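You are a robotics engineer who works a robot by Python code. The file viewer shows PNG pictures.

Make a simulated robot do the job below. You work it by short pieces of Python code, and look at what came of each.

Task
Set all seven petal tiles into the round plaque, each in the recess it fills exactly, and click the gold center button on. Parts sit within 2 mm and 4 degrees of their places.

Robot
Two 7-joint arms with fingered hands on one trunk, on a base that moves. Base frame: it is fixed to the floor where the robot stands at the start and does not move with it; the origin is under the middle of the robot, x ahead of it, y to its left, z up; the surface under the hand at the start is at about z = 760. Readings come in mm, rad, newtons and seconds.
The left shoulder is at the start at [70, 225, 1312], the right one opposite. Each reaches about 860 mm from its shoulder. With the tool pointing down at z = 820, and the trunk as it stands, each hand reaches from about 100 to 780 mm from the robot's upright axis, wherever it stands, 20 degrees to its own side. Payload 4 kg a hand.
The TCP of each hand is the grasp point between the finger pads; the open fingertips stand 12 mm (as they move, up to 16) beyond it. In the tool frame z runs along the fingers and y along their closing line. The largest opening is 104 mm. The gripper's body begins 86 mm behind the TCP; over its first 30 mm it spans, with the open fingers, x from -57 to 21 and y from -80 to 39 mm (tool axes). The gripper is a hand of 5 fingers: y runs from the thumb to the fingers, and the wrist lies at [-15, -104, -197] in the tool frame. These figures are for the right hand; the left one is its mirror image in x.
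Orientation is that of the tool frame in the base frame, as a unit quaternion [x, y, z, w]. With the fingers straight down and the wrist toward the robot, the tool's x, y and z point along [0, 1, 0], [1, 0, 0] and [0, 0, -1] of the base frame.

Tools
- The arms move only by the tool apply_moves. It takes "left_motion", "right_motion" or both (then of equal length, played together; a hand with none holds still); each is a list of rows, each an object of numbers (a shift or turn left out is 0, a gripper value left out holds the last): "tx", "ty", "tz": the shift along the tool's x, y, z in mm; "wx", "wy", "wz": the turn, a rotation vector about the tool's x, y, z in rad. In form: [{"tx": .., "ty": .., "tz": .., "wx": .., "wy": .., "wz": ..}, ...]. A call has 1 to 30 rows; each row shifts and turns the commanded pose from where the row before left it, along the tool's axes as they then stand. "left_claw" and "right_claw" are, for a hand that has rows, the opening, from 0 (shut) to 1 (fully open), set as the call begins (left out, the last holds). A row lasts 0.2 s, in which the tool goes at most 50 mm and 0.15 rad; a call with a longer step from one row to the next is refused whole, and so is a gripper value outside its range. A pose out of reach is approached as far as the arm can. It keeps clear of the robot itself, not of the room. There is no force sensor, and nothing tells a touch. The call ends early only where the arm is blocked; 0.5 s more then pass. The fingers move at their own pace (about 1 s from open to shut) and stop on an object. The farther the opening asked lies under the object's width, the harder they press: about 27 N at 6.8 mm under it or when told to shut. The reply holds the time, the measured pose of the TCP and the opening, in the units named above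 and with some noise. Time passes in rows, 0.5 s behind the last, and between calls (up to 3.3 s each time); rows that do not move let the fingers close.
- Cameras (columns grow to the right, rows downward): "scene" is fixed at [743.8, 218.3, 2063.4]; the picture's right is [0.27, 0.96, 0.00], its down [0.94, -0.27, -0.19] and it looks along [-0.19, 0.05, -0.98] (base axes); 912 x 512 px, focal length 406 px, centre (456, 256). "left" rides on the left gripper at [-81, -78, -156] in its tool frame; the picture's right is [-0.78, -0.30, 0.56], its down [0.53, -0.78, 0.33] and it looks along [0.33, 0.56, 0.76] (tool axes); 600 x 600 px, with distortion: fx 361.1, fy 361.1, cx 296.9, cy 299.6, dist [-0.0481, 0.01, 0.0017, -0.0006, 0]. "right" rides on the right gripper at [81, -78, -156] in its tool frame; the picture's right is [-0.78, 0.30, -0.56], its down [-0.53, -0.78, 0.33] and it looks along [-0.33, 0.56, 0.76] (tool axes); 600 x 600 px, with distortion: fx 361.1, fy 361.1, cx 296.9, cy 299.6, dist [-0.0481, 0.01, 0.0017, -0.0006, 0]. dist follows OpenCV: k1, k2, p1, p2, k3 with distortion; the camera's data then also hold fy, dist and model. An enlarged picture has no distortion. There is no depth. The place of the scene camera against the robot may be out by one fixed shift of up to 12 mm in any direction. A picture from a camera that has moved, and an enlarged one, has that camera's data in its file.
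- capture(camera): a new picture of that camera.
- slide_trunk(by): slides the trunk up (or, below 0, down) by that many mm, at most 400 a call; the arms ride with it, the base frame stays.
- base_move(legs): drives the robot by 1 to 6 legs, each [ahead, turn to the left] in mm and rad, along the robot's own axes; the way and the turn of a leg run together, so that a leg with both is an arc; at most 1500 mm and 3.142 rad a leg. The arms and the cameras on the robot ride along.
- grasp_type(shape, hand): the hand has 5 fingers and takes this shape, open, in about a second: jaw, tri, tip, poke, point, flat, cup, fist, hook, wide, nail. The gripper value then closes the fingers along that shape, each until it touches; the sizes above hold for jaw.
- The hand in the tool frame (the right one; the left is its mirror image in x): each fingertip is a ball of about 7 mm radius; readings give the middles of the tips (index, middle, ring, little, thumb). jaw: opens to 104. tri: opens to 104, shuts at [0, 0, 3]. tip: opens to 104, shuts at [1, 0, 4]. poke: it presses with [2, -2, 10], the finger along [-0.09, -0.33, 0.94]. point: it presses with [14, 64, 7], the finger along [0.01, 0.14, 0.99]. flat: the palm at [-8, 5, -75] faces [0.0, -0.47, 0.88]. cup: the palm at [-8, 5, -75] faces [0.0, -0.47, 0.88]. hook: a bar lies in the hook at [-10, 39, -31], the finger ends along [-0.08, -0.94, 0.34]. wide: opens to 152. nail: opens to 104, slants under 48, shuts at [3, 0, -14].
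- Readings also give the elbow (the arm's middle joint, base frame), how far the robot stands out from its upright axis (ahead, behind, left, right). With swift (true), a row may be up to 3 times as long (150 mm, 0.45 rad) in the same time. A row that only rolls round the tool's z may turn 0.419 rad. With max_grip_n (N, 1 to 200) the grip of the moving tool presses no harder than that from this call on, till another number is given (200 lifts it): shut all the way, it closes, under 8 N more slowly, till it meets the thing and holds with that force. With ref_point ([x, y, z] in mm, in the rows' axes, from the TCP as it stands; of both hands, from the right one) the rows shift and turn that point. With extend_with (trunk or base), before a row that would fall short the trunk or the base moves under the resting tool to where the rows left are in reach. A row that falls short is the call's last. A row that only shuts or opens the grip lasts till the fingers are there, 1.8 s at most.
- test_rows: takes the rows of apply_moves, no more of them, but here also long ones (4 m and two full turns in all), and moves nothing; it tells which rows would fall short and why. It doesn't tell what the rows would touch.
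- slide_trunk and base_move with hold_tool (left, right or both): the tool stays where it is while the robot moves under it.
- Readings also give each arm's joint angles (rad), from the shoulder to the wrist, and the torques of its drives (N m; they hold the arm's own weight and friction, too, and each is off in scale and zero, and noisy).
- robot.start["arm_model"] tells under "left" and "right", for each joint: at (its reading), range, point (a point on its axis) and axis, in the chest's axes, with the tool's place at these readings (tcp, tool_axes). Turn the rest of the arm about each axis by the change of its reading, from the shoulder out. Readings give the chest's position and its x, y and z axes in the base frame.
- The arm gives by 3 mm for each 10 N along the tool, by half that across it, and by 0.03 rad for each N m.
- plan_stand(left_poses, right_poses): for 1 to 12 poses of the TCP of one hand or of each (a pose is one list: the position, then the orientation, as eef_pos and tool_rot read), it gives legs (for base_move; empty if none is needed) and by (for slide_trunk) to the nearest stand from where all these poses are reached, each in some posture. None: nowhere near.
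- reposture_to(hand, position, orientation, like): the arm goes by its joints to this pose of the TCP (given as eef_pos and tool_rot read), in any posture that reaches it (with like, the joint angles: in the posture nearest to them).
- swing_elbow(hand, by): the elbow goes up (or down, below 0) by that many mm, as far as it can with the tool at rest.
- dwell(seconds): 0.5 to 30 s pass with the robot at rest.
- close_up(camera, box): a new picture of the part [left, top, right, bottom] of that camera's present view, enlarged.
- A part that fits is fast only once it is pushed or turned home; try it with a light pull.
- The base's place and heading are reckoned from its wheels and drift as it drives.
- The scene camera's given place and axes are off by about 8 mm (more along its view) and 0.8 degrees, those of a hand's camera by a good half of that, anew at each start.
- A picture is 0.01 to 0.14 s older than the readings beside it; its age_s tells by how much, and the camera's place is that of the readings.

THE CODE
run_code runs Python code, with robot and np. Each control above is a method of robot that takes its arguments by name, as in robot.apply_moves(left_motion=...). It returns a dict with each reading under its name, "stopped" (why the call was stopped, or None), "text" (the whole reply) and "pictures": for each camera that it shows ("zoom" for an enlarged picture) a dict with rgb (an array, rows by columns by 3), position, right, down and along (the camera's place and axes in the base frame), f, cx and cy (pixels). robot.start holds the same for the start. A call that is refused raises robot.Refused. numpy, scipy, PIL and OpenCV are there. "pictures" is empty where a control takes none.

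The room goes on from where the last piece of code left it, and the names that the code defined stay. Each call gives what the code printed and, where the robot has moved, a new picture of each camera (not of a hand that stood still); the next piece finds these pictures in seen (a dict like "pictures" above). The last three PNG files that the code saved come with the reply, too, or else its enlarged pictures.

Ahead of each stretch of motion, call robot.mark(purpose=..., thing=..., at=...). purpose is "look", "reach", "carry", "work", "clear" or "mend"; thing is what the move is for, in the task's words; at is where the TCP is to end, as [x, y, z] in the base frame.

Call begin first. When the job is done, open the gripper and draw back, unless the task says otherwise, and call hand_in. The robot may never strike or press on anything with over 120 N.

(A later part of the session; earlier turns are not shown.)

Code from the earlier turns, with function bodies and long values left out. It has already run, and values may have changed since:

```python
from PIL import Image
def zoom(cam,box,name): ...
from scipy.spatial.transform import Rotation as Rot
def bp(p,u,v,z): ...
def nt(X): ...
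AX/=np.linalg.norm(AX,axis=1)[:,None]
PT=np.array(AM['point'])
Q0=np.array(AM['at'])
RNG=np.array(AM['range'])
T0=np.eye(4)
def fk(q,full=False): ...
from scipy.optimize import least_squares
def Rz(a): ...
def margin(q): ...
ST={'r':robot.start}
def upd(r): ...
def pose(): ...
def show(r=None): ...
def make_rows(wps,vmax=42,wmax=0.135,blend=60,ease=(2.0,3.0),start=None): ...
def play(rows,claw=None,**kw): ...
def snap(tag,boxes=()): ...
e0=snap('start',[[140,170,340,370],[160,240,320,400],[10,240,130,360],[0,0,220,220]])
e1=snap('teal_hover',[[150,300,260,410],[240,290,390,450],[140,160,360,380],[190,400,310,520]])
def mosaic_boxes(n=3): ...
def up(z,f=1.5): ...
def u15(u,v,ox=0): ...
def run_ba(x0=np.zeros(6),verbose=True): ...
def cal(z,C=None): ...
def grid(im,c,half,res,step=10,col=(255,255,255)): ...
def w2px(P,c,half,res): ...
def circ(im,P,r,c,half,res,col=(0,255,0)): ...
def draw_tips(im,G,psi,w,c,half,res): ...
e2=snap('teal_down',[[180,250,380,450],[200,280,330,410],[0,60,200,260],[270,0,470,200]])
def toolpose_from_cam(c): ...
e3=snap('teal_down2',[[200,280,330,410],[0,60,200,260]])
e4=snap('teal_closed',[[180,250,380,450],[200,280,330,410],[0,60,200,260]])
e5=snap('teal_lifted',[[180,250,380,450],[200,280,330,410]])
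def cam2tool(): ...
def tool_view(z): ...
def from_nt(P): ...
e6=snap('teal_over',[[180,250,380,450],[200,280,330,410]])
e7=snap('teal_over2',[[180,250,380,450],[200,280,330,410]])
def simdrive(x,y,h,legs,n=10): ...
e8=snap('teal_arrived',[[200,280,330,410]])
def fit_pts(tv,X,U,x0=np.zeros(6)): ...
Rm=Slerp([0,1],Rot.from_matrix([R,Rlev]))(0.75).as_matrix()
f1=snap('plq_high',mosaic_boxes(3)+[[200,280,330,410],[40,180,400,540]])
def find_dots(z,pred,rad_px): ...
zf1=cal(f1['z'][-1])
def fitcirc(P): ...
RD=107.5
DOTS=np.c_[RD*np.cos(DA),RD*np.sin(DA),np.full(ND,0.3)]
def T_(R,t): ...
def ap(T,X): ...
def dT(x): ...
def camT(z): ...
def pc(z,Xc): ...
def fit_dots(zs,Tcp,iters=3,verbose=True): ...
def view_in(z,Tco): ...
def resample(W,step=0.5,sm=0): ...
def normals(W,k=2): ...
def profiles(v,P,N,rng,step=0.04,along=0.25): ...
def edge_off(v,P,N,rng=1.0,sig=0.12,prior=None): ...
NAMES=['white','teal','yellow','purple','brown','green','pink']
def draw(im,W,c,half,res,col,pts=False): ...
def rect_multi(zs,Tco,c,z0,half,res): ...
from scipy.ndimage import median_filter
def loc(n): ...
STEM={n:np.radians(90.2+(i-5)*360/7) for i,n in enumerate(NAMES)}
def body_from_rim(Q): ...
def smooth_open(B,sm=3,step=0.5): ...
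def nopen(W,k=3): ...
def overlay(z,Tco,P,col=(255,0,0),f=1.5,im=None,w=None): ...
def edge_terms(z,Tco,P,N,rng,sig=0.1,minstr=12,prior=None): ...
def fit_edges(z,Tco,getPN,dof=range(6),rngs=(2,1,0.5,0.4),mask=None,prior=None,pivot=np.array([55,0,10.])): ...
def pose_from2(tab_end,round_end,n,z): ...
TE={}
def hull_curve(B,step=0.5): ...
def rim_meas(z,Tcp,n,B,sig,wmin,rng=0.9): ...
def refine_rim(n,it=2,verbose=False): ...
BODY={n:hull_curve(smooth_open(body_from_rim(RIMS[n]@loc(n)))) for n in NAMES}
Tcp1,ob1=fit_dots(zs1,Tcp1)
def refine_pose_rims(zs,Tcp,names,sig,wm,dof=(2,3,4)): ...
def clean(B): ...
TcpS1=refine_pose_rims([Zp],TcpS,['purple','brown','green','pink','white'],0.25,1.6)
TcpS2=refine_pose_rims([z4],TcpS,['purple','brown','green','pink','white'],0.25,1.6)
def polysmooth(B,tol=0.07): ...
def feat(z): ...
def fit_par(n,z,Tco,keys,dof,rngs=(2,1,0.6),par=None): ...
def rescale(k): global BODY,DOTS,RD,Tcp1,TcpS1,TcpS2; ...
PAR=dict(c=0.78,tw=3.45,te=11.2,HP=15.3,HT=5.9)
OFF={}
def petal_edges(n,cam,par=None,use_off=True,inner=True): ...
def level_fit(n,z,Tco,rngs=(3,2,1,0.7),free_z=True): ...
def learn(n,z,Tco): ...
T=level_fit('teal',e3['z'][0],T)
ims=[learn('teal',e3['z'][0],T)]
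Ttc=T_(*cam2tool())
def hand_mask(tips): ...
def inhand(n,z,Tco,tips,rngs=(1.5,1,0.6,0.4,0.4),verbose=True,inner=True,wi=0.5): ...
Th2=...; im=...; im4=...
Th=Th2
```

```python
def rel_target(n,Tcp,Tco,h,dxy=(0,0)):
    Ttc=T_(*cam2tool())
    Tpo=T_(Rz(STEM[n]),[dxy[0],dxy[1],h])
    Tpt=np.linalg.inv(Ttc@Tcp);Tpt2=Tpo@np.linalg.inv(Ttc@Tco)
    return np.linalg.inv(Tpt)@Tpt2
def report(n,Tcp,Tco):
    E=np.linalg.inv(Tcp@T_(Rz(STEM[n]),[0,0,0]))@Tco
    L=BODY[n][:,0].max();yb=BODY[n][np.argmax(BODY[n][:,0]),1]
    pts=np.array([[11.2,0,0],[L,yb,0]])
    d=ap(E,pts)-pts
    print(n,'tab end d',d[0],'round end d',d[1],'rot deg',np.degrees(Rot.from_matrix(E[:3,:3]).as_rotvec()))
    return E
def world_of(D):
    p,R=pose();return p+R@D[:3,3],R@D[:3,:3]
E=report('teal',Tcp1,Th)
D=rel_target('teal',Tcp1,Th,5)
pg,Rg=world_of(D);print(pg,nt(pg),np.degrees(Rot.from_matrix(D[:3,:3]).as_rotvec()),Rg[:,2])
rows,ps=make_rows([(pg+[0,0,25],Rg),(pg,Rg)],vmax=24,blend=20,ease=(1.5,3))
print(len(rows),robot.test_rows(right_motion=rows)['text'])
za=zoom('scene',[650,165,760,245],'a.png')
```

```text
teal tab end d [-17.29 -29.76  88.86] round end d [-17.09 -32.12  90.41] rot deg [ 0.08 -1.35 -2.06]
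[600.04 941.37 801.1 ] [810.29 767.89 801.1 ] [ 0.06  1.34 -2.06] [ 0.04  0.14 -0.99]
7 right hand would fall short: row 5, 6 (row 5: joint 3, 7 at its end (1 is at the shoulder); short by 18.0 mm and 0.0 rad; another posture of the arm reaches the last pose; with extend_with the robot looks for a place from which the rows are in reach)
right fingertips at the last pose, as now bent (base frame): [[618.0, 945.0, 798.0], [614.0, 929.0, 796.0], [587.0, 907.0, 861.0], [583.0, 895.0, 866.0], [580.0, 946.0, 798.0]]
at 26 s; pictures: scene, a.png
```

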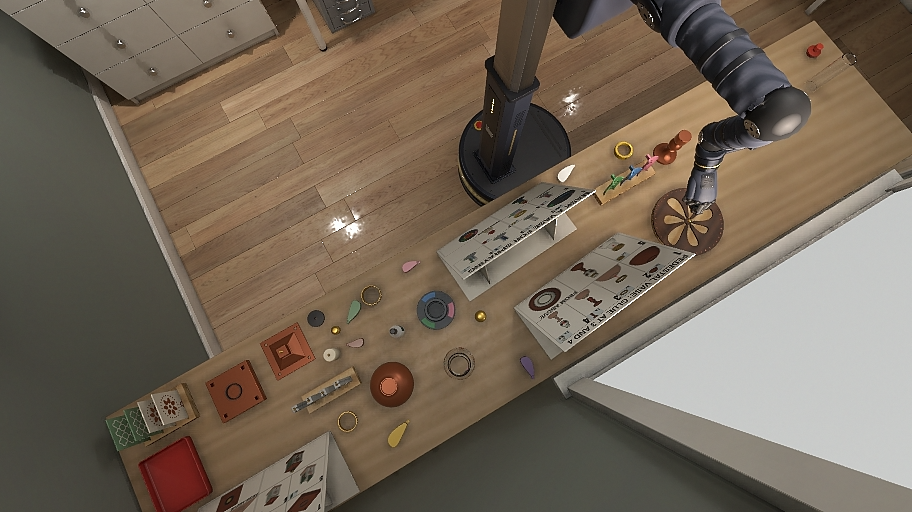

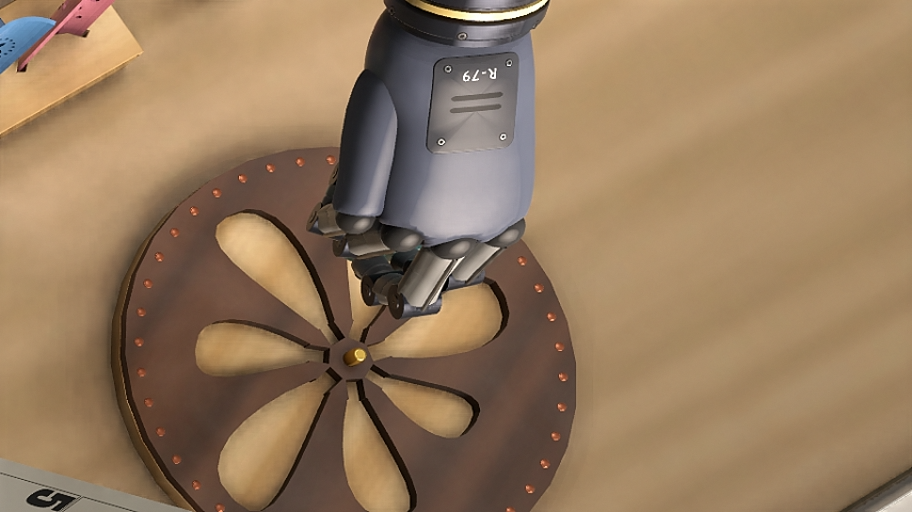

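```python
def chestT(r=None):
    r=r or ST['r'];A=np.array(r['chest axes']).T;U,_,Vt=np.linalg.svd(A);return T_(U@Vt,r['chest position'])
def jac(q):
    T0_,_=fk(q,True);J=np.zeros((6,7))
    for i in range(7):
        d=np.zeros(7);d[i]=1e-5;T=fk(q+d)
        J[:3,i]=(T[:3,3]-T0_[:3,3])/1e-5;J[3:,i]=200*Rot.from_matrix(T[:3,:3]@T0_[:3,:3].T).as_rotvec()/1e-5
    return J
def manifold(q,sgn,n=120,ds=0.05):
    Tg=fk(q);out=[q.copy()];prev=None
    for k in range(n):
        v=np.linalg.svd(jac(q))[2][-1]
        if prev is None: v=v*np.sign(v[6])*sgn
        elif v@prev<0: v=-v
        prev=v;q=q+ds*v
        T=fk(q);e=np.r_[Tg[:3,3]-T[:3,3],200*Rot.from_matrix(Tg[:3,:3]@T[:3,:3].T).as_rotvec()];q=q+np.linalg.pinv(jac(q))@e
        out.append(q.copy())
    return out
q=np.array(ST['r']['right_joint angles']);C=chestT()
for sgn in (-1,1):
    print('dir',sgn)
    for qq in manifold(q,sgn,130 if sgn<0 else 30)[::6]:
        pts=ap(C,fk(qq,True)[1]);print(qq,'m',margin(qq).round(2),'elbow',nt(pts[3]).round(),'wrist',nt(pts[5]).round())
```

```text
dir -1
[ 0.48  1.81 -1.66  2.04  0.57 -1.04  3.01] m -0.01 elbow [ 733.  699. 1362.] wrist [ 684.  817. 1079.]
[ 0.7   1.82 -1.85  2.04  0.56 -1.07  2.95] m 0.05 elbow [ 732.  683. 1355.] wrist [ 684.  817. 1079.]
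[ 0.93  1.84 -2.02  2.04  0.56 -1.11  2.89] m 0.12 elbow [ 729.  665. 1346.] wrist [ 684.  817. 1079.]
[ 1.16  1.88 -2.19  2.04  0.54 -1.15  2.81] m 0.19 elbow [ 725.  644. 1334.] wrist [ 684.  817. 1079.]
[ 1.39  1.95 -2.34  2.04  0.52 -1.2   2.71] m 0.23 elbow [ 718.  619. 1316.] wrist [ 684.  817. 1079.]
[ 1.6   2.04 -2.45  2.04  0.49 -1.27  2.58] m 0.12 elbow [ 705.  590. 1290.] wrist [ 684.  817. 1079.]
[ 1.8   2.17 -2.5   2.04  0.44 -1.34  2.43] m 0.06 elbow [ 684.  561. 1255.] wrist [ 684.  817. 1079.]
[ 1.97  2.31 -2.52  2.04  0.37 -1.42  2.25] m 0.05 elbow [ 655.  538. 1213.] wrist [ 684.  817. 1079.]
[ 2.12  2.46 -2.49  2.04  0.28 -1.48  2.07] m 0.07 elbow [ 621.  526. 1168.] wrist [ 684.  817. 1079.]
[ 2.26  2.6  -2.45  2.04  0.19 -1.52  1.88] m -0.04 elbow [ 584.  526. 1124.] wrist [ 684.  817. 1079.]
[ 2.39  2.74 -2.39  2.04  0.09 -1.55  1.68] m -0.17 elbow [ 545.  539. 1082.] wrist [ 684.  817. 1079.]
[ 2.53  2.87 -2.31  2.04 -0.02 -1.56  1.49] m -0.3 elbow [ 507.  563. 1046.] wrist [ 684.  817. 1079.]
[ 2.67  2.98 -2.21  2.04 -0.12 -1.54  1.3 ] m -0.42 elbow [ 473.  598. 1017.] wrist [ 684.  817. 1079.]
[ 2.82  3.08 -2.11  2.04 -0.22 -1.51  1.11] m -0.52 elbow [442. 641. 995.] wrist [ 684.  817. 1079.]
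[ 2.98  3.17 -1.99  2.04 -0.31 -1.46  0.93] m -0.6 elbow [417. 690. 983.] wrist [ 684.  817. 1079.]
[ 3.15  3.23 -1.86  2.04 -0.39 -1.4   0.75] m -0.66 elbow [399. 743. 980.] wrist [ 684.  817. 1079.]
[ 3.32  3.27 -1.72  2.04 -0.45 -1.32  0.58] m -0.7 elbow [388. 797. 986.] wrist [ 684.  817. 1079.]
[ 3.49  3.28 -1.58  2.04 -0.51 -1.24  0.41] m -0.71 elbow [ 385.  850. 1001.] wrist [ 684.  817. 1079.]
[ 3.67  3.27 -1.44  2.04 -0.54 -1.14  0.24] m -0.7 elbow [ 390.  899. 1024.] wrist [ 684.  817. 1079.]
[ 3.84  3.23 -1.3   2.04 -0.57 -1.05  0.06] m -0.87 elbow [ 402.  944. 1054.] wrist [ 684.  817. 1079.]
[ 4.    3.18 -1.17  2.04 -0.57 -0.95 -0.12] m -1.04 elbow [ 421.  981. 1090.] wrist [ 684.  817. 1079.]
[ 4.16  3.1  -1.06  2.04 -0.55 -0.85 -0.32] m -1.19 elbow [ 445. 1008. 1129.] wrist [ 684.  817. 1079.]
dir 1
[ 0.48  1.81 -1.66  2.04  0.57 -1.04  3.01] m -0.01 elbow [ 733.  699. 1362.] wrist [ 684.  817. 1079.]
[ 0.25  1.81 -1.48  2.04  0.57 -1.01  3.06] m -0.06 elbow [ 733.  715. 1368.] wrist [ 684.  817. 1079.]
[ 0.02  1.82 -1.29  2.04  0.57 -0.98  3.12] m -0.12 elbow [ 733.  732. 1374.] wrist [ 684.  817. 1079.]
[-0.21  1.84 -1.12  2.04  0.57 -0.94  3.19] m -0.19 elbow [ 731.  751. 1379.] wrist [ 684.  817. 1079.]
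[-0.43  1.88 -0.95  2.04  0.56 -0.9   3.28] m -0.28 elbow [ 728.  774. 1383.] wrist [ 684.  817. 1079.]
[-0.66  1.94 -0.81  2.04  0.54 -0.84  3.39] m -0.39 elbow [ 722.  804. 1387.] wrist [ 684.  817. 1079.]
at 26 s; pictures: none, as the robot has not moved
```

```python
def track(q,poses,C,sub=4,Wt=None,k0=0.0,qh=None,clip=True):
    Ci=np.linalg.inv(C);q=q.copy();out=[];Wt=np.ones(7) if Wt is None else Wt
    for (pa,Ra),(pb,Rb) in zip(poses[:-1],poses[1:]):
        w=Rot.from_matrix(Ra.T@Rb).as_rotvec()
        for s in range(1,sub+1):
            Tg=Ci@T_(Ra@Rot.from_rotvec(w*s/sub).as_matrix(),pa+(pb-pa)*s/sub)
            for it in range(3):
                T=fk(q);e=np.r_[Tg[:3,3]-T[:3,3],200*Rot.from_matrix(Tg[:3,:3]@T[:3,:3].T).as_rotvec()]
                J=fjac(q);Wi=1/Wt.copy()
                for _ in range(3):
                    Jp=(Wi[:,None]*J.T)@np.linalg.inv(J@(Wi[:,None]*J.T)+1e-2*np.eye(6));dq=Jp@e
                    if k0 and it==0: dq+=(np.eye(7)-Jp@J)@(Wi*(qh-q))*k0/sub
                    bad=((q+dq>RNG[:,1])&(dq>0))|((q+dq<RNG[:,0])&(dq<0))
                    if not(clip and bad.any()): break
                    Wi[bad]=1e-9
                q=q+dq
        T=fk(q);out.append((q.copy(),np.linalg.norm(Tg[:3,3]-T[:3,3])))
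    return out
def fjac(q):
    T=np.eye(4);ax=[];pt=[]
    for i in range(7):
        ax.append(T[:3,:3]@AX[i]);pt.append(T[:3,:3]@PT[i]+T[:3,3])
        R=Rot.from_rotvec(AX[i]*(q[i]-Q0[i])).as_matrix();T=T@T_(R,PT[i]-R@PT[i])
    p=(T@T0)[:3,3];ax=np.array(ax);return np.r_[np.cross(ax,p-np.array(pt)).T,200*ax.T]
jac=fjac
def st(e): r=e['r'];return np.array(r['right_joint angles']),np.array(r['right_eef_pos']),Rot.from_quat(r['right_tool_rot']).as_matrix(),chestT(r)
MOV=[]
q,p,R,C=st(e0);q2,p2,R2,_=st(e1);MOV.append((q,make_rows([(p2,R2)],start=(p,R))[1],C,q2))
q,p,R,C=st(e1);q2,p2,R2,_=st(e2);MOV.append((q,make_rows([(p2+[0,0,30],R2),(p2,R2)],vmax=22,blend=15,ease=(1.5,2.5),start=(p,R))[1],C,q2))
q,p,R,C=st(e4);q2,p2,R2,_=st(e5);MOV.append((q,make_rows([(p+[0,0,90],R),(p2,R2)],blend=60,ease=(3,3),start=(p,R))[1],C,q2))
q,p,R,C=st(e5);q2,p2,R2,_=st(e6);MOV.append((q,make_rows([(p2,R2)],vmax=48,ease=(1,1.5),start=(p,R))[1],C,q2))
q,p,R,C=st(e8);q2,p2,R2,_=st(f1);MOV.append((q,make_rows([(from_nt([715,860,950]),Rm),(p2,R2)],blend=60,start=(p,R))[1],C,q2))
for q,ps_,C,q2 in MOV:
    o=track(np.clip(q,RNG[:,0],RNG[:,1]),ps_,C);print('pinv',o[-1][0],round(o[-1][1],1),'\nreal',q2)
q=np.array(ST['r']['right_joint angles'])
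for dz in (-60,-100,-140):
    C=chestT();C[2,3]+=dz
    qq=np.array([1.16,1.88,-2.19,2.04,0.54,-1.15,2.81]);Tg=np.linalg.inv(C)@T_(Rg,pg-[0,0,9])
    for it in range(30):
        T=fk(qq);e=np.r_[Tg[:3,3]-T[:3,3],200*Rot.from_matrix(Tg[:3,:3]@T[:3,:3].T).as_rotvec()];qq=qq+0.5*np.linalg.pinv(jac(qq))@e
    M=manifold(qq,1,20)[::-1]+manifold(qq,-1,30);b=max(M,key=margin)
    print(dz,b,margin(b).round(2),nt(ap(C,fk(b,True)[1])[3]).round())
```

```text
pinv [ 0.54 -0.08 -0.75  1.2  -0.25 -1.3   1.04] 0.0 
real [ 0.6  -0.03 -0.86  1.2  -0.15 -1.32  1.12]
pinv [ 0.62 -0.1  -0.89  0.86 -0.17 -1.02  1.15] 0.0 
real [ 0.73 -0.04 -1.16  0.85  0.03 -1.03  1.29]
pinv [ 0.7   0.86 -1.22  2.26  0.39 -2.01  2.09] 0.0 
real [ 0.69  0.86 -1.2   2.26  0.39 -2.01  2.08]
pinv [ 0.84  0.43 -1.34  1.54  0.28 -1.6   1.79] 0.0 
real [ 0.84  0.43 -1.33  1.54  0.29 -1.6   1.79]
pinv [ 0.52  1.81 -1.7   2.04  0.56 -1.04  3.  ] 0.0 
real [ 0.48  1.81 -1.66  2.04  0.57 -1.04  3.01]
-60 [ 1.29  1.89 -2.45  1.94  0.38 -1.02  2.89] 0.11 [ 724.  636. 1261.]
-100 [ 1.28  2.04 -2.3   2.04  0.43 -1.08  2.71] 0.27 [ 707.  595. 1237.]
-140 [ 1.3   2.17 -2.17  2.13  0.5  -1.14  2.54] 0.38 [ 686.  559. 1207.]
at 26 s; pictures: none, as the robot has not moved
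```

```python
q=np.clip(np.array(ST['r']['right_joint angles']),RNG[:,0],RNG[:,1]);C=chestT()
for dzt in (-70,-85,-100):
    rows,ps=make_rows([(pg+[0,0,-dzt+3],Rg)],vmax=20,ease=(1,1.5))
    o=track(q,ps,C);print(dzt,len(rows),o[-1][0],o[-1][1].round(2))
    o2=track(o[-1][0],[(pg+[0,0,-dzt+3],Rg),(pg+[0,0,-dzt-10],Rg)],C,sub=10);print('   down',o2[-1][0],o2[-1][1].round(2))
    rows2,_=make_rows([(pg+[0,0,-dzt+3],Rg),(pg+[0,0,-dzt-10],Rg)],vmax=20,ease=(1,1.5),blend=2)
    print(robot.test_rows(right_motion=rows2)['text'][:200])
```

```text
-70 4 [ 0.84  1.86 -2.08  2.    0.41 -0.98  3.  ] 0.0
   down [ 0.96  1.83 -2.19  1.97  0.39 -0.98  3.  ] 0.0
every row is in reach
right fingertips at the last pose, as now bent (base frame): [[618.0, 945.0, 859.0], [614.0, 929.0, 856.0], [586.0, 907.0, 922.0], [583.0, 895.0, 926.0], [579.0, 946.0, 858.0]]
-85 3 [ 0.73  1.89 -1.96  2.04  0.43 -0.97  3.  ] 0.0
   down [ 0.83  1.86 -2.06  2.    0.41 -0.98  3.  ] 0.0
every row is in reach
right fingertips at the last pose, as now bent (base frame): [[618.0, 945.0, 874.0], [614.0, 929.0, 871.0], [586.0, 907.0, 937.0], [583.0, 895.0, 941.0], [579.0, 946.0, 873.0]]
-100 4 [ 0.62  1.93 -1.86  2.07  0.45 -0.96  3.  ] 0.0
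   down [ 0.71  1.89 -1.94  2.04  0.43 -0.97  3.  ] 0.0
every row is in reach
right fingertips at the last pose, as now bent (base frame): [[618.0, 945.0, 889.0], [613.0, 929.0, 886.0], [586.0, 907.0, 952.0], [583.0, 895.0, 956.0], [579.0, 945.0, 888.0]]
at 26 s; pictures: scene
```

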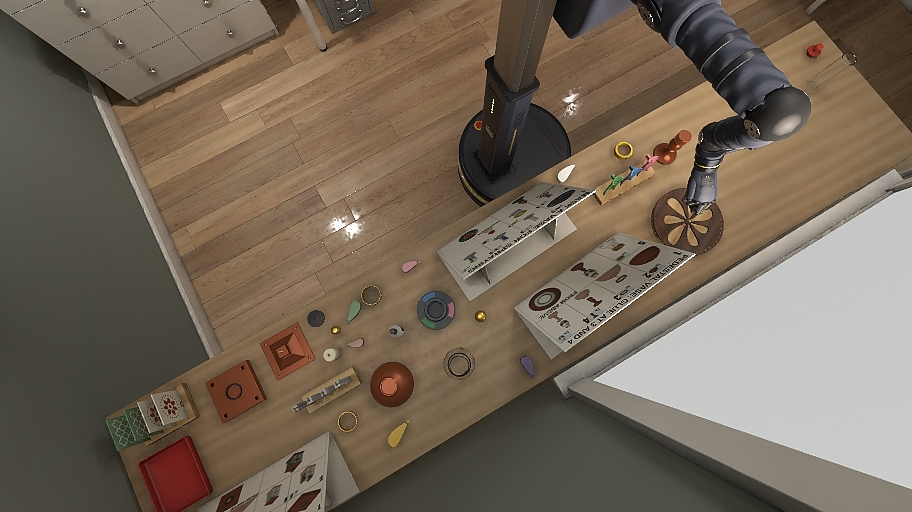

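```python
robot.mark(purpose='carry',thing='teal petal tile',at=(pg-[0,0,10]).tolist())
rows,ps=make_rows([(pg+[0,0,83],Rg)],vmax=20,ease=(1,1.5))
r=play(rows)
r=upd(robot.slide_trunk(by=-80));show()
PBOX=[[195,275,335,415]]
def look_plaque(tag,Tprev=None,eprev=None,boxes=None):
    e=snap(tag,mosaic_boxes(3)+(boxes or PBOX)+[[100,220,400,520]])
    Tcp=np.linalg.inv(camT(cal(e['full'])))@camT(cal(eprev['full']))@Tprev
    return e,Tcp
f2,Tcp2=look_plaque('teal_low',Tcp1,f1)
Tcp2,ob2=fit_dots(f2['z'][:9],Tcp2,iters=4)
W=camT(cal(f2['full']))@Tcp2;print(W[:3,3],W[:3,2]*100)
Th,im=inhand('teal',f2['z'][9],Th,ST['r']['right_fingertips'])
E=report('teal',Tcp2,Th)
def rim3(n):
    B=BODY[n];s=np.r_[np.c_[np.arange(10.45,20.4,.5),np.full(20,4.2)],np.c_[np.arange(10.45,20.4,.5),np.full(20,-4.2)],np.c_[np.full(17,10.45),np.arange(-4,4.1,.5)]]
    Q=np.r_[B,s]@loc(n).T;return np.c_[Q,np.zeros(len(Q))]
im=overlay(f2['z'][9],Tcp2,np.vstack([rim3(n) for n in NAMES]),(0,255,0),im=im)
Image.fromarray(im).save('a.png');Image.fromarray(up(f2['z'][10])).save('b.png')
```

```text
t 27.3 stopped None | pos [598.7 939.8 883.3] nt [808.61 766.69 883.3 ] psi_nt -26.8 zaxis [  3.83  14.05 -98.93]
  grip 23.1 tips [[8.7, 18.7, 4.2], [-8.7, 17.8, 3.7], [-25.4, -3.7, -64.9], [-37.5, -4.1, -70.5], [0.7, -20.4, 2.4]]
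  q [0.801, 1.874, -2.04, 2.026, 0.41, -0.983, 3.007] tq [-1.17, 10.45, 2.1, 0.33, -0.18, -0.9, 0.06] elbow nt [ 725.95  661.49 1365.3 ] base [16.1, 701.1, 1.792] chest z 1312.4
t 28.8 stopped None | pos [600.4 938.6 803.9] nt [809.97 765.11 803.9 ] psi_nt -26.9 zaxis [  4.01  14.16 -98.91]
  grip 23.1 tips [[8.7, 18.7, 4.2], [-8.7, 17.8, 3.7], [-25.4, -3.7, -64.9], [-37.5, -4.1, -70.5], [0.7, -20.4, 2.4]]
  q [0.787, 1.881, -2.025, 2.032, 0.414, -0.983, 3.005] tq [-0.66, 10.14, 1.52, -0.03, -0.39, -0.78, 0.08] elbow nt [ 727.48  663.06 1284.2 ] base [16.1, 701.1, 1.792] chest z 1231.1
dots 25 25 median res mm 0.018 max 0.07
[623.05 997.19 778.31] [ -0.02   0.1  100.  ]
in tool [10.21 -1.01 19.5 ] up [ 15.46   1.18 -98.79] yaw -165.6 med 0.026 p90 0.067 n 307
teal tab end d [2.14 0.93 8.44] round end d [2.22 0.14 9.14] rot deg [-0.26 -0.64 -0.7 ]
at 29 s; pictures: scene, right, left, a.png, b.png
```

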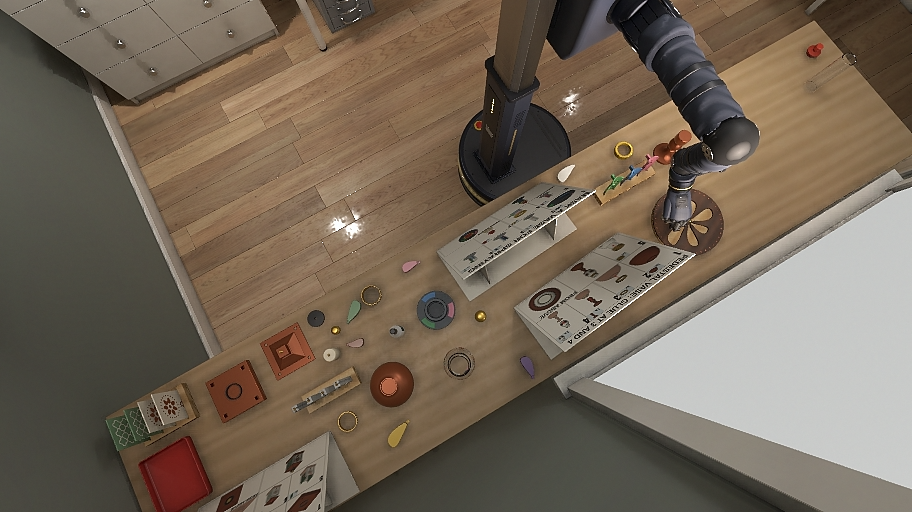

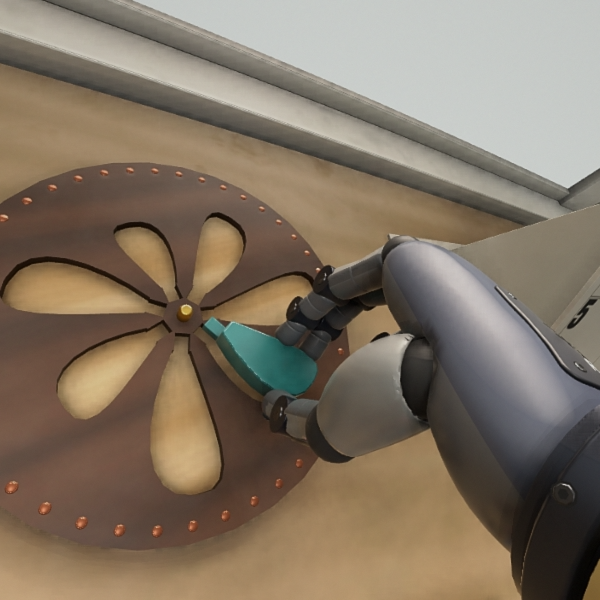

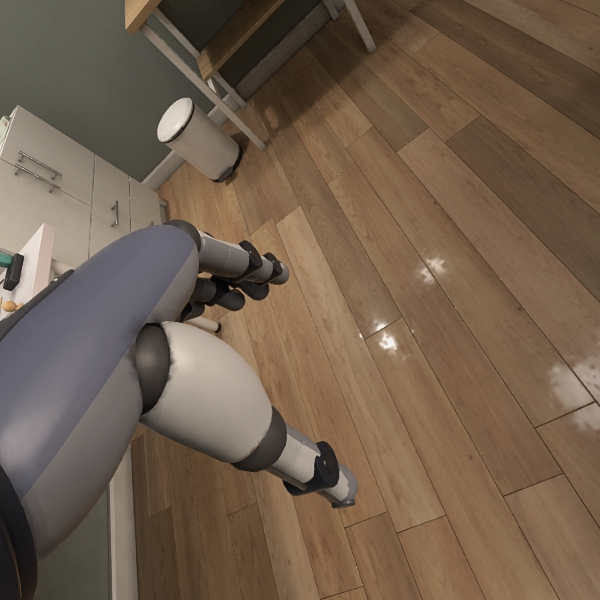

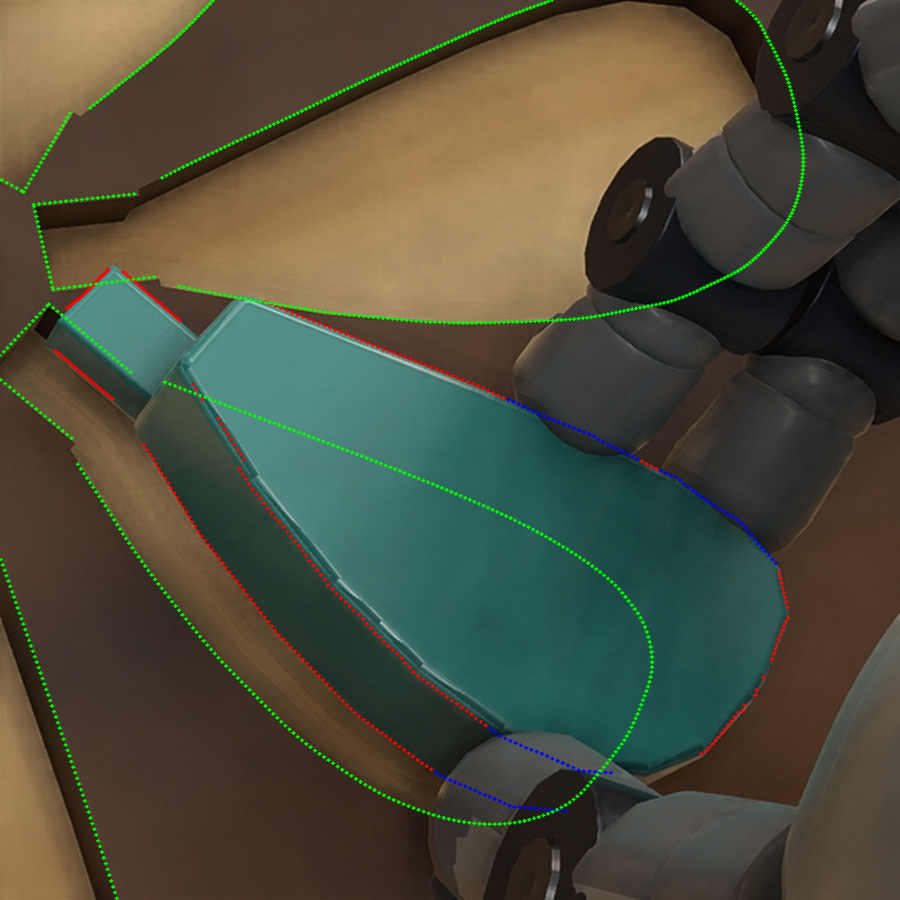

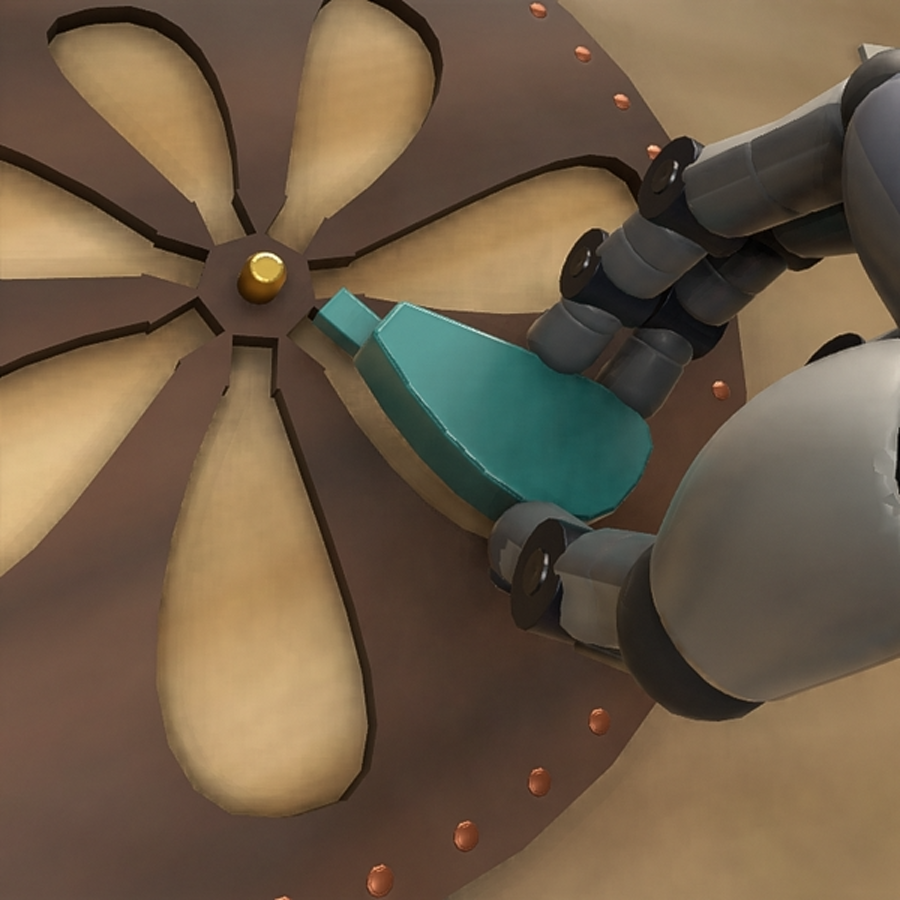

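```python
def small_rows(D,n=3):
    w=Rot.from_matrix(D[:3,:3]).as_rotvec();rows=[];Rk=np.eye(3)
    for i in range(n):
        d=Rk.T@(D[:3,3]/n);rows.append(dict(tx=float(d[0]),ty=float(d[1]),tz=float(d[2]),wx=float(w[0]/n),wy=float(w[1]/n),wz=float(w[2]/n)));Rk=Rk@Rot.from_rotvec(w/n).as_matrix()
    return rows
def blendT(Ta,Tb,f,piv=np.array([50,0,8.])):
    Tp=T_(np.eye(3),piv);X=np.linalg.inv(Ta@Tp)@Tb@Tp
    return Ta@Tp@dT(np.r_[Rot.from_matrix(X[:3,:3]).as_rotvec()*f,X[:3,3]*f])@np.linalg.inv(Tp)
Tha=blendT(Th2,Th,0.5)
report('teal',Tcp2,Tha)
D=rel_target('teal',Tcp2,Tha,1.5);print(D[:3,3],np.degrees(Rot.from_matrix(D[:3,:3]).as_rotvec()))
r=play(small_rows(D,2))
f3,Tcp3=look_plaque('teal_low2',Tcp2,f2)
Tcp3,ob3=fit_dots(f3['z'][:9],Tcp3,iters=4)
W=camT(cal(f3['full']))@Tcp3;print(W[:3,3],W[:3,2]*100)
Th3,im=inhand('teal',f3['z'][9],Th,ST['r']['right_fingertips'])
E=report('teal',Tcp3,Th3)
im=overlay(f3['z'][9],Tcp3,np.vstack([rim3(n) for n in NAMES]),(0,255,0),im=im)
Image.fromarray(np.hstack([im,up(f3['z'][9])])).save('a.png')
```

```text
teal tab end d [2.12 0.78 8.66] round end d [2.18 0.26 9.  ] rot deg [-0.16 -0.31 -0.46]
[0.99 0.04 7.66] [-0.16  0.27 -0.49]
t 29.5 stopped None | pos [597.9 940.4 797.1] nt [807.98 767.47 797.1 ] psi_nt -26.5 zaxis [  4.72  14.8  -98.79]
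  grip 23.1 tips [[8.7, 18.7, 4.2], [-8.7, 17.8, 3.7], [-25.4, -3.7, -64.9], [-37.5, -4.1, -70.5], [0.7, -20.4, 2.4]]
  q [0.824, 1.866, -2.066, 2.023, 0.387, -0.995, 3.019] tq [-1.39, 9.34, 1.71, -0.14, -0.31, -0.84, 0.11] elbow nt [ 728.5   664.25 1274.6 ] base [16.1, 701.1, 1.792] chest z 1229.2
dots 24 24 median res mm 0.019 max 3.32
[623.97 999.53 777.55] [ -0.11   0.05 100.  ]
in tool [10.3  -1.06 19.38] up [ 14.95   1.1  -98.87] yaw -165.75 med 0.025 p90 0.083 n 307
teal tab end d [ 0.43 -0.18  1.74] round end d [ 0.43 -0.24  1.49] rot deg [ 0.09  0.23 -0.05]
at 29 s; pictures: scene, right, a.png
```

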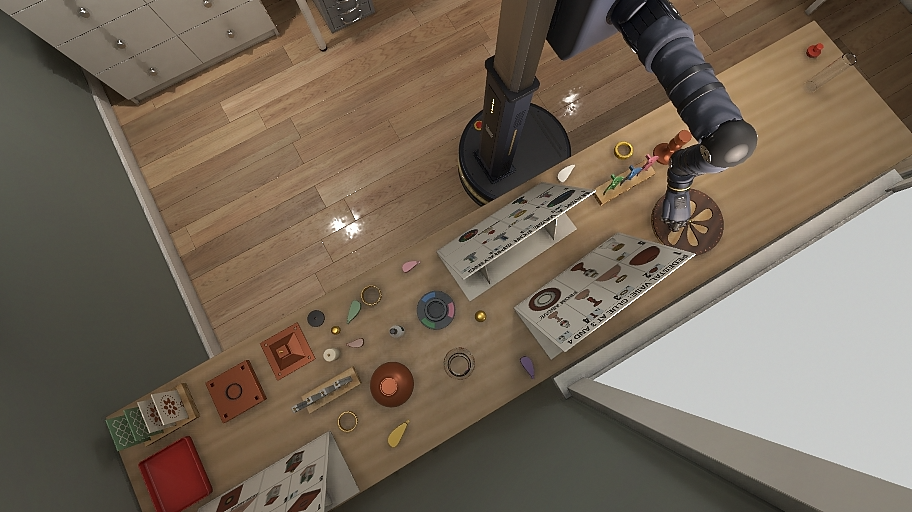

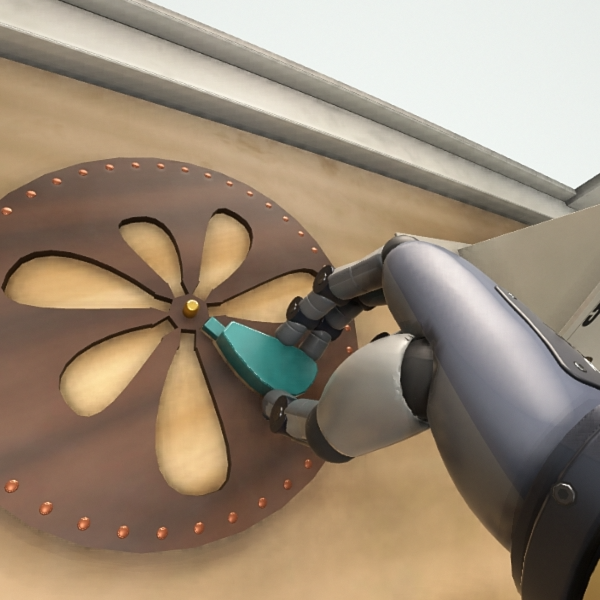

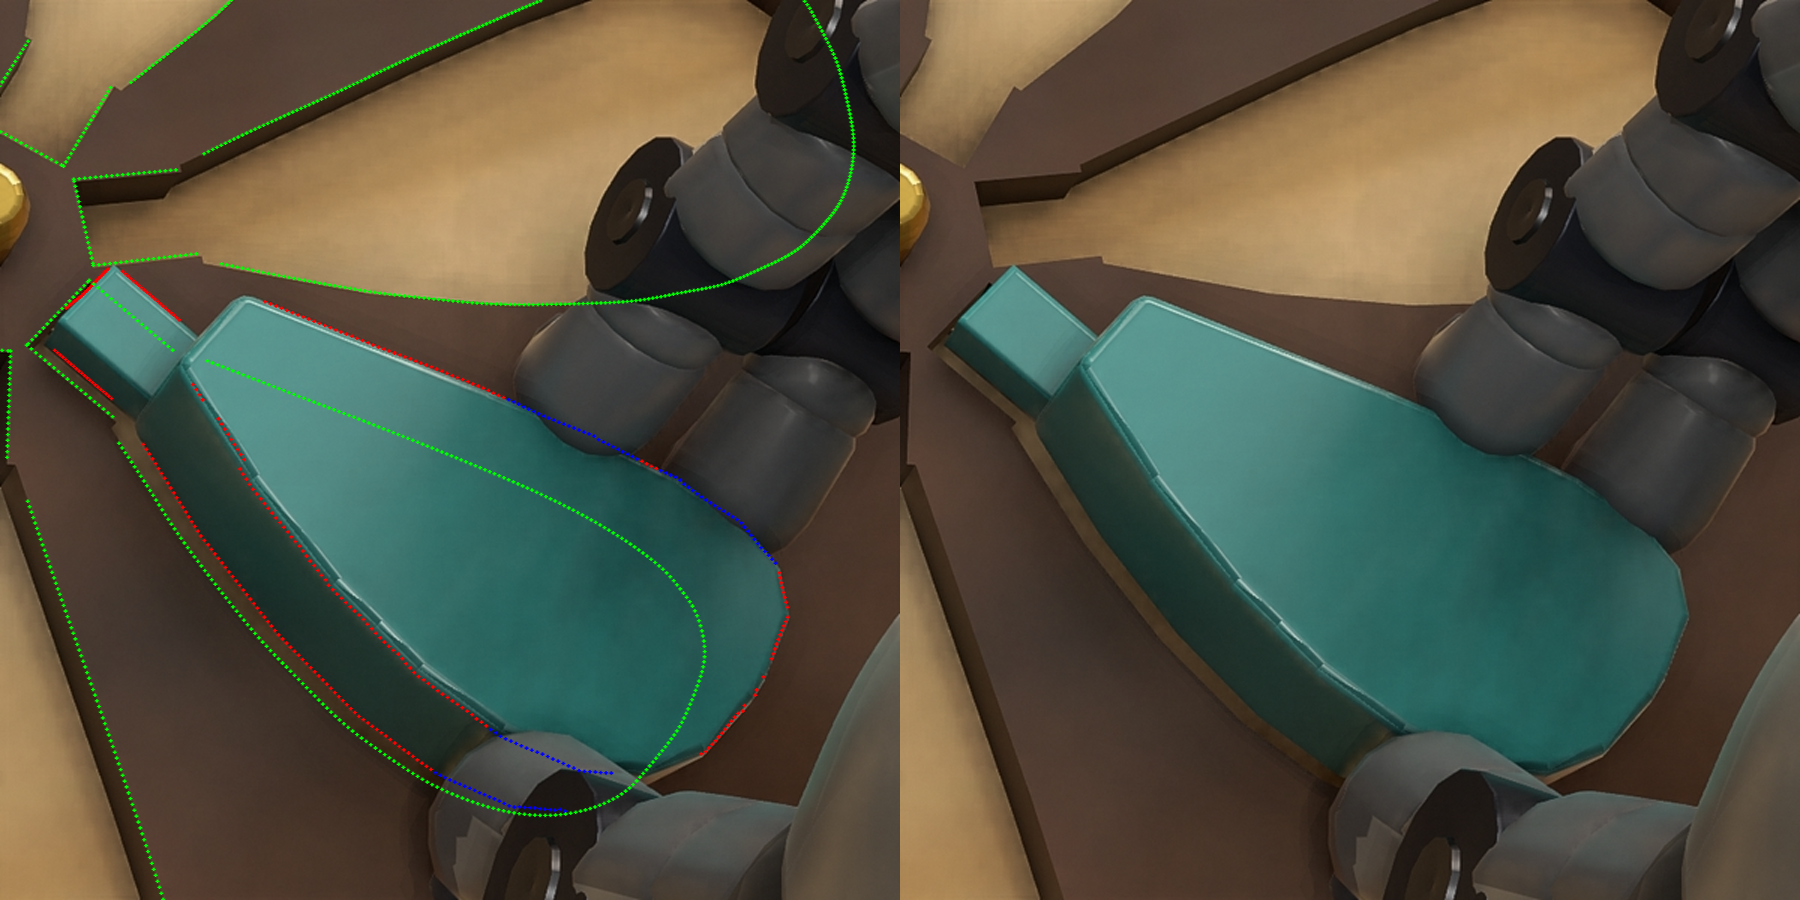

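```python
def insert_rows(n,Tcp,Tco,hs,dxy=(0,0),rot=True):
    rows=[];Dp=np.eye(4)
    for h in hs:
        D=rel_target(n,Tcp,Tco,h,dxy);rows+=small_rows(np.linalg.inv(Dp)@D,1);Dp=D
    return rows
robot.mark(purpose='carry',thing='teal petal tile',at=(pose()[0]-[0,0,7.6]).tolist())
r=play(insert_rows('teal',Tcp3,Th3,[0.9,-1.0,-3.5,-6.0]))
f4,Tcp4=look_plaque('teal_in',Tcp3,f3)
Tcp4,ob4=fit_dots(f4['z'][:9],Tcp4,iters=4)
W=camT(cal(f4['full']))@Tcp4;print(W[:3,3],W[:3,2]*100)
Th4,im=inhand('teal',f4['z'][9],Th3,ST['r']['right_fingertips'])
E=report('teal',Tcp4,Th4)
im=overlay(f4['z'][9],Tcp4,np.vstack([rim3(n) for n in NAMES]),(0,255,0),im=im)
Image.fromarray(np.hstack([im,up(f4['z'][9])])).save('a.png')
```

```text
t 30.9 stopped None | pos [601.3 941.7 790.8] nt [811.59 767.9  790.8 ] psi_nt -26.4 zaxis [  4.34  13.99 -98.92]
  grip 23.5 tips [[9.1, 17.3, 3.7], [-8.2, 17.0, 2.8], [-25.4, -3.7, -64.9], [-37.5, -4.1, -70.5], [-0.2, -20.7, 3.1]]
  q [0.918, 1.845, -2.152, 1.986, 0.391, -0.99, 3.002] tq [-0.72, 7.75, 2.25, 0.1, -0.37, -0.2, 0.09] elbow nt [ 729.95  663.89 1267.9 ] base [16.1, 701.1, 1.792] chest z 1233.7
dots 24 25 median res mm 0.025 max 0.11
[624.63 998.84 777.87] [ -0.06   0.05 100.  ]
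in tool [11.35 -0.89 17.28] up [ -2.71  -1.78 -99.95] yaw -168.56 med 0.083 p90 0.199 n 294
teal tab end d [-0.99 -1.34  4.2 ] round end d [-2.41  1.53 -7.38] rot deg [-0.63 10.13  2.59]
at 31 s; pictures: scene, right, a.png
```

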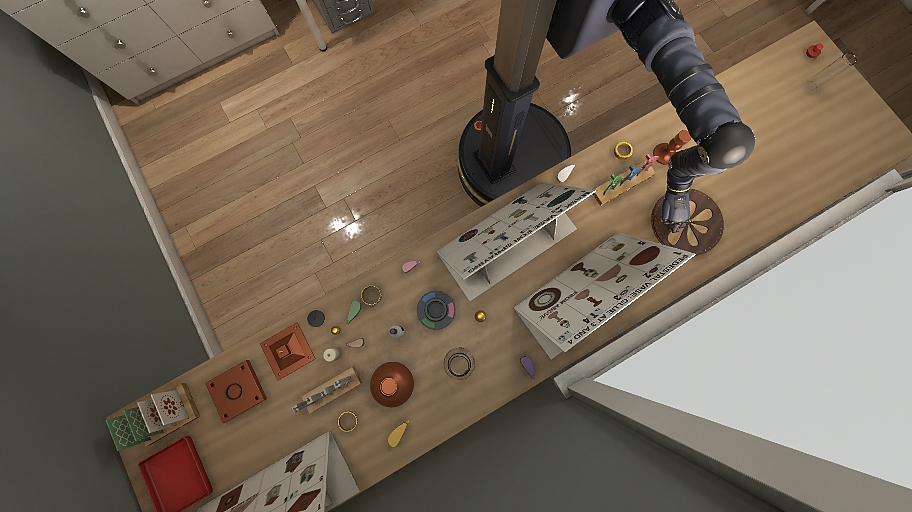

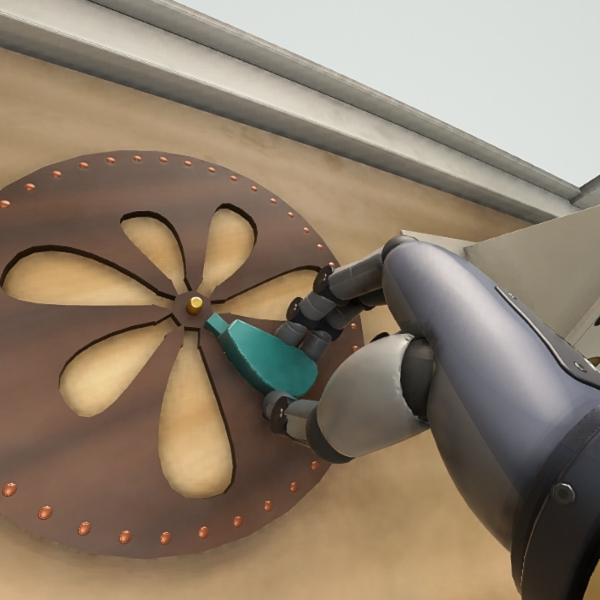

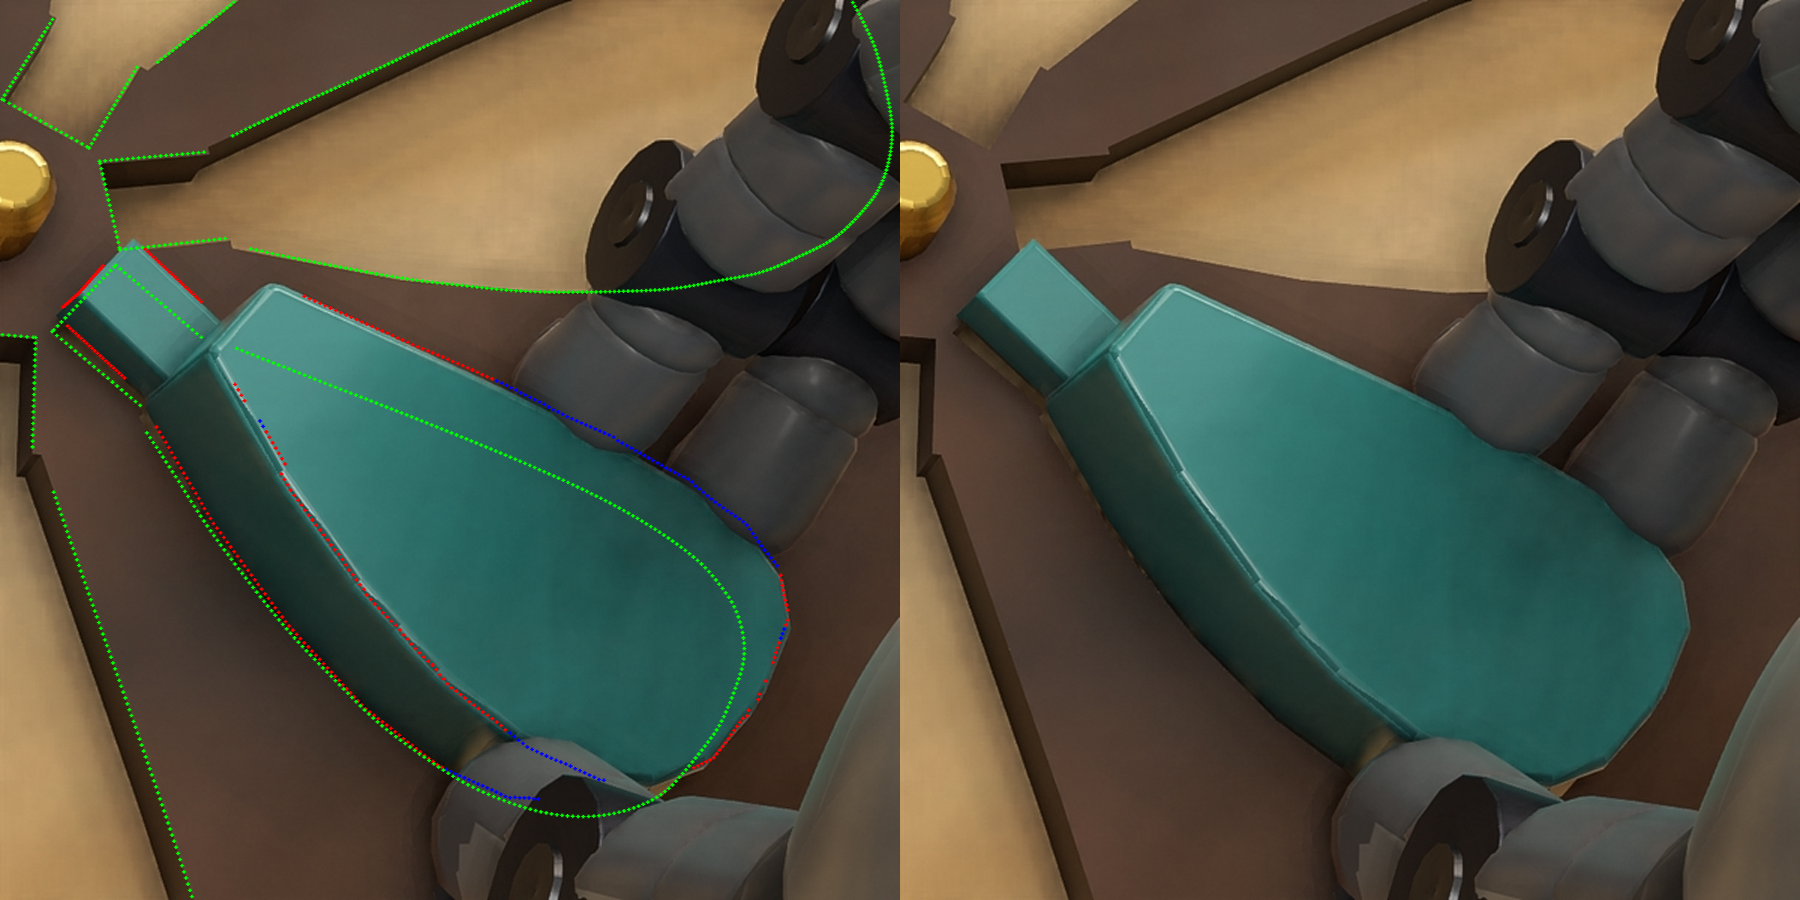

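```python
# corner points of the teal petal in its own frame, from the level view e3
v3=view_in(e3['z'][0],TE['e3'])
KP={}
for n_,uv,h in [('A',(199,204),5.9),('B',(140,261),5.9),('C',(111,281),0),('D',(870,606),15.1),('E',(877,657),15.1),('F',(353,260),15.1),('G',(287,330),15.0),('H',(355,462),14.9),('I',(433,587),14.9),('J',(202,386),0.4)]:
    KP[n_]=bp(v3,*u15(*uv),h)
def pnp(z,Tco,kp,obs):
    X=np.array([kp[k] for k in obs]);U=np.array([u15(*obs[k]) for k in obs])
    s=least_squares(lambda x:(pc(z,ap(Tco@dT(x),X))-U).ravel(),np.zeros(6));print('pnp res',np.abs(s.fun).max().round(1));return Tco@dT(s.x)
Tm=pnp(f4['z'][9],Th3,KP,dict(A=(133,240),B=(76,292),C=(57,317),F=(272,283),G=(210,349),J=(147,398),D=(781,577),E=(790,628),H=(279,474),I=(355,583)))
report('teal',Tcp4,Tm)
Tm2,im=inhand('teal',f4['z'][9],Tm,ST['r']['right_fingertips'],rngs=(0.6,0.4,0.4))
report('teal',Tcp4,Tm2)
print('rigid hand would give:');report('teal',Tcp4,Th3)
zz=robot.close_up(camera='right',box=[190,295,260,365])['pictures']['zoom']
Image.fromarray(np.hstack([im,up(zz)])).save('a.png')
za=zoom('scene',[645,185,720,235],'b.png')
```

```text
pnp res 4.3
teal tab end d [-1.18  1.24 -0.39] round end d [-1.41  0.57 -6.62] rot deg [ 0.78  5.55 -0.63]
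in tool [11.21 -0.73 17.6 ] up [  1.45  -4.03 -99.91] yaw -167.33 med 0.057 p90 0.194 n 304
teal tab end d [-1.19 -0.36  2.5 ] round end d [-2.01  1.17 -6.57] rot deg [1.07 8.1  1.27]
rigid hand would give:
teal tab end d [-0.89  0.42 -4.95] round end d [-0.89  0.39 -4.8 ] rot deg [ 0.01 -0.13 -0.03]
at 31 s; pictures: a.png, b.png
```

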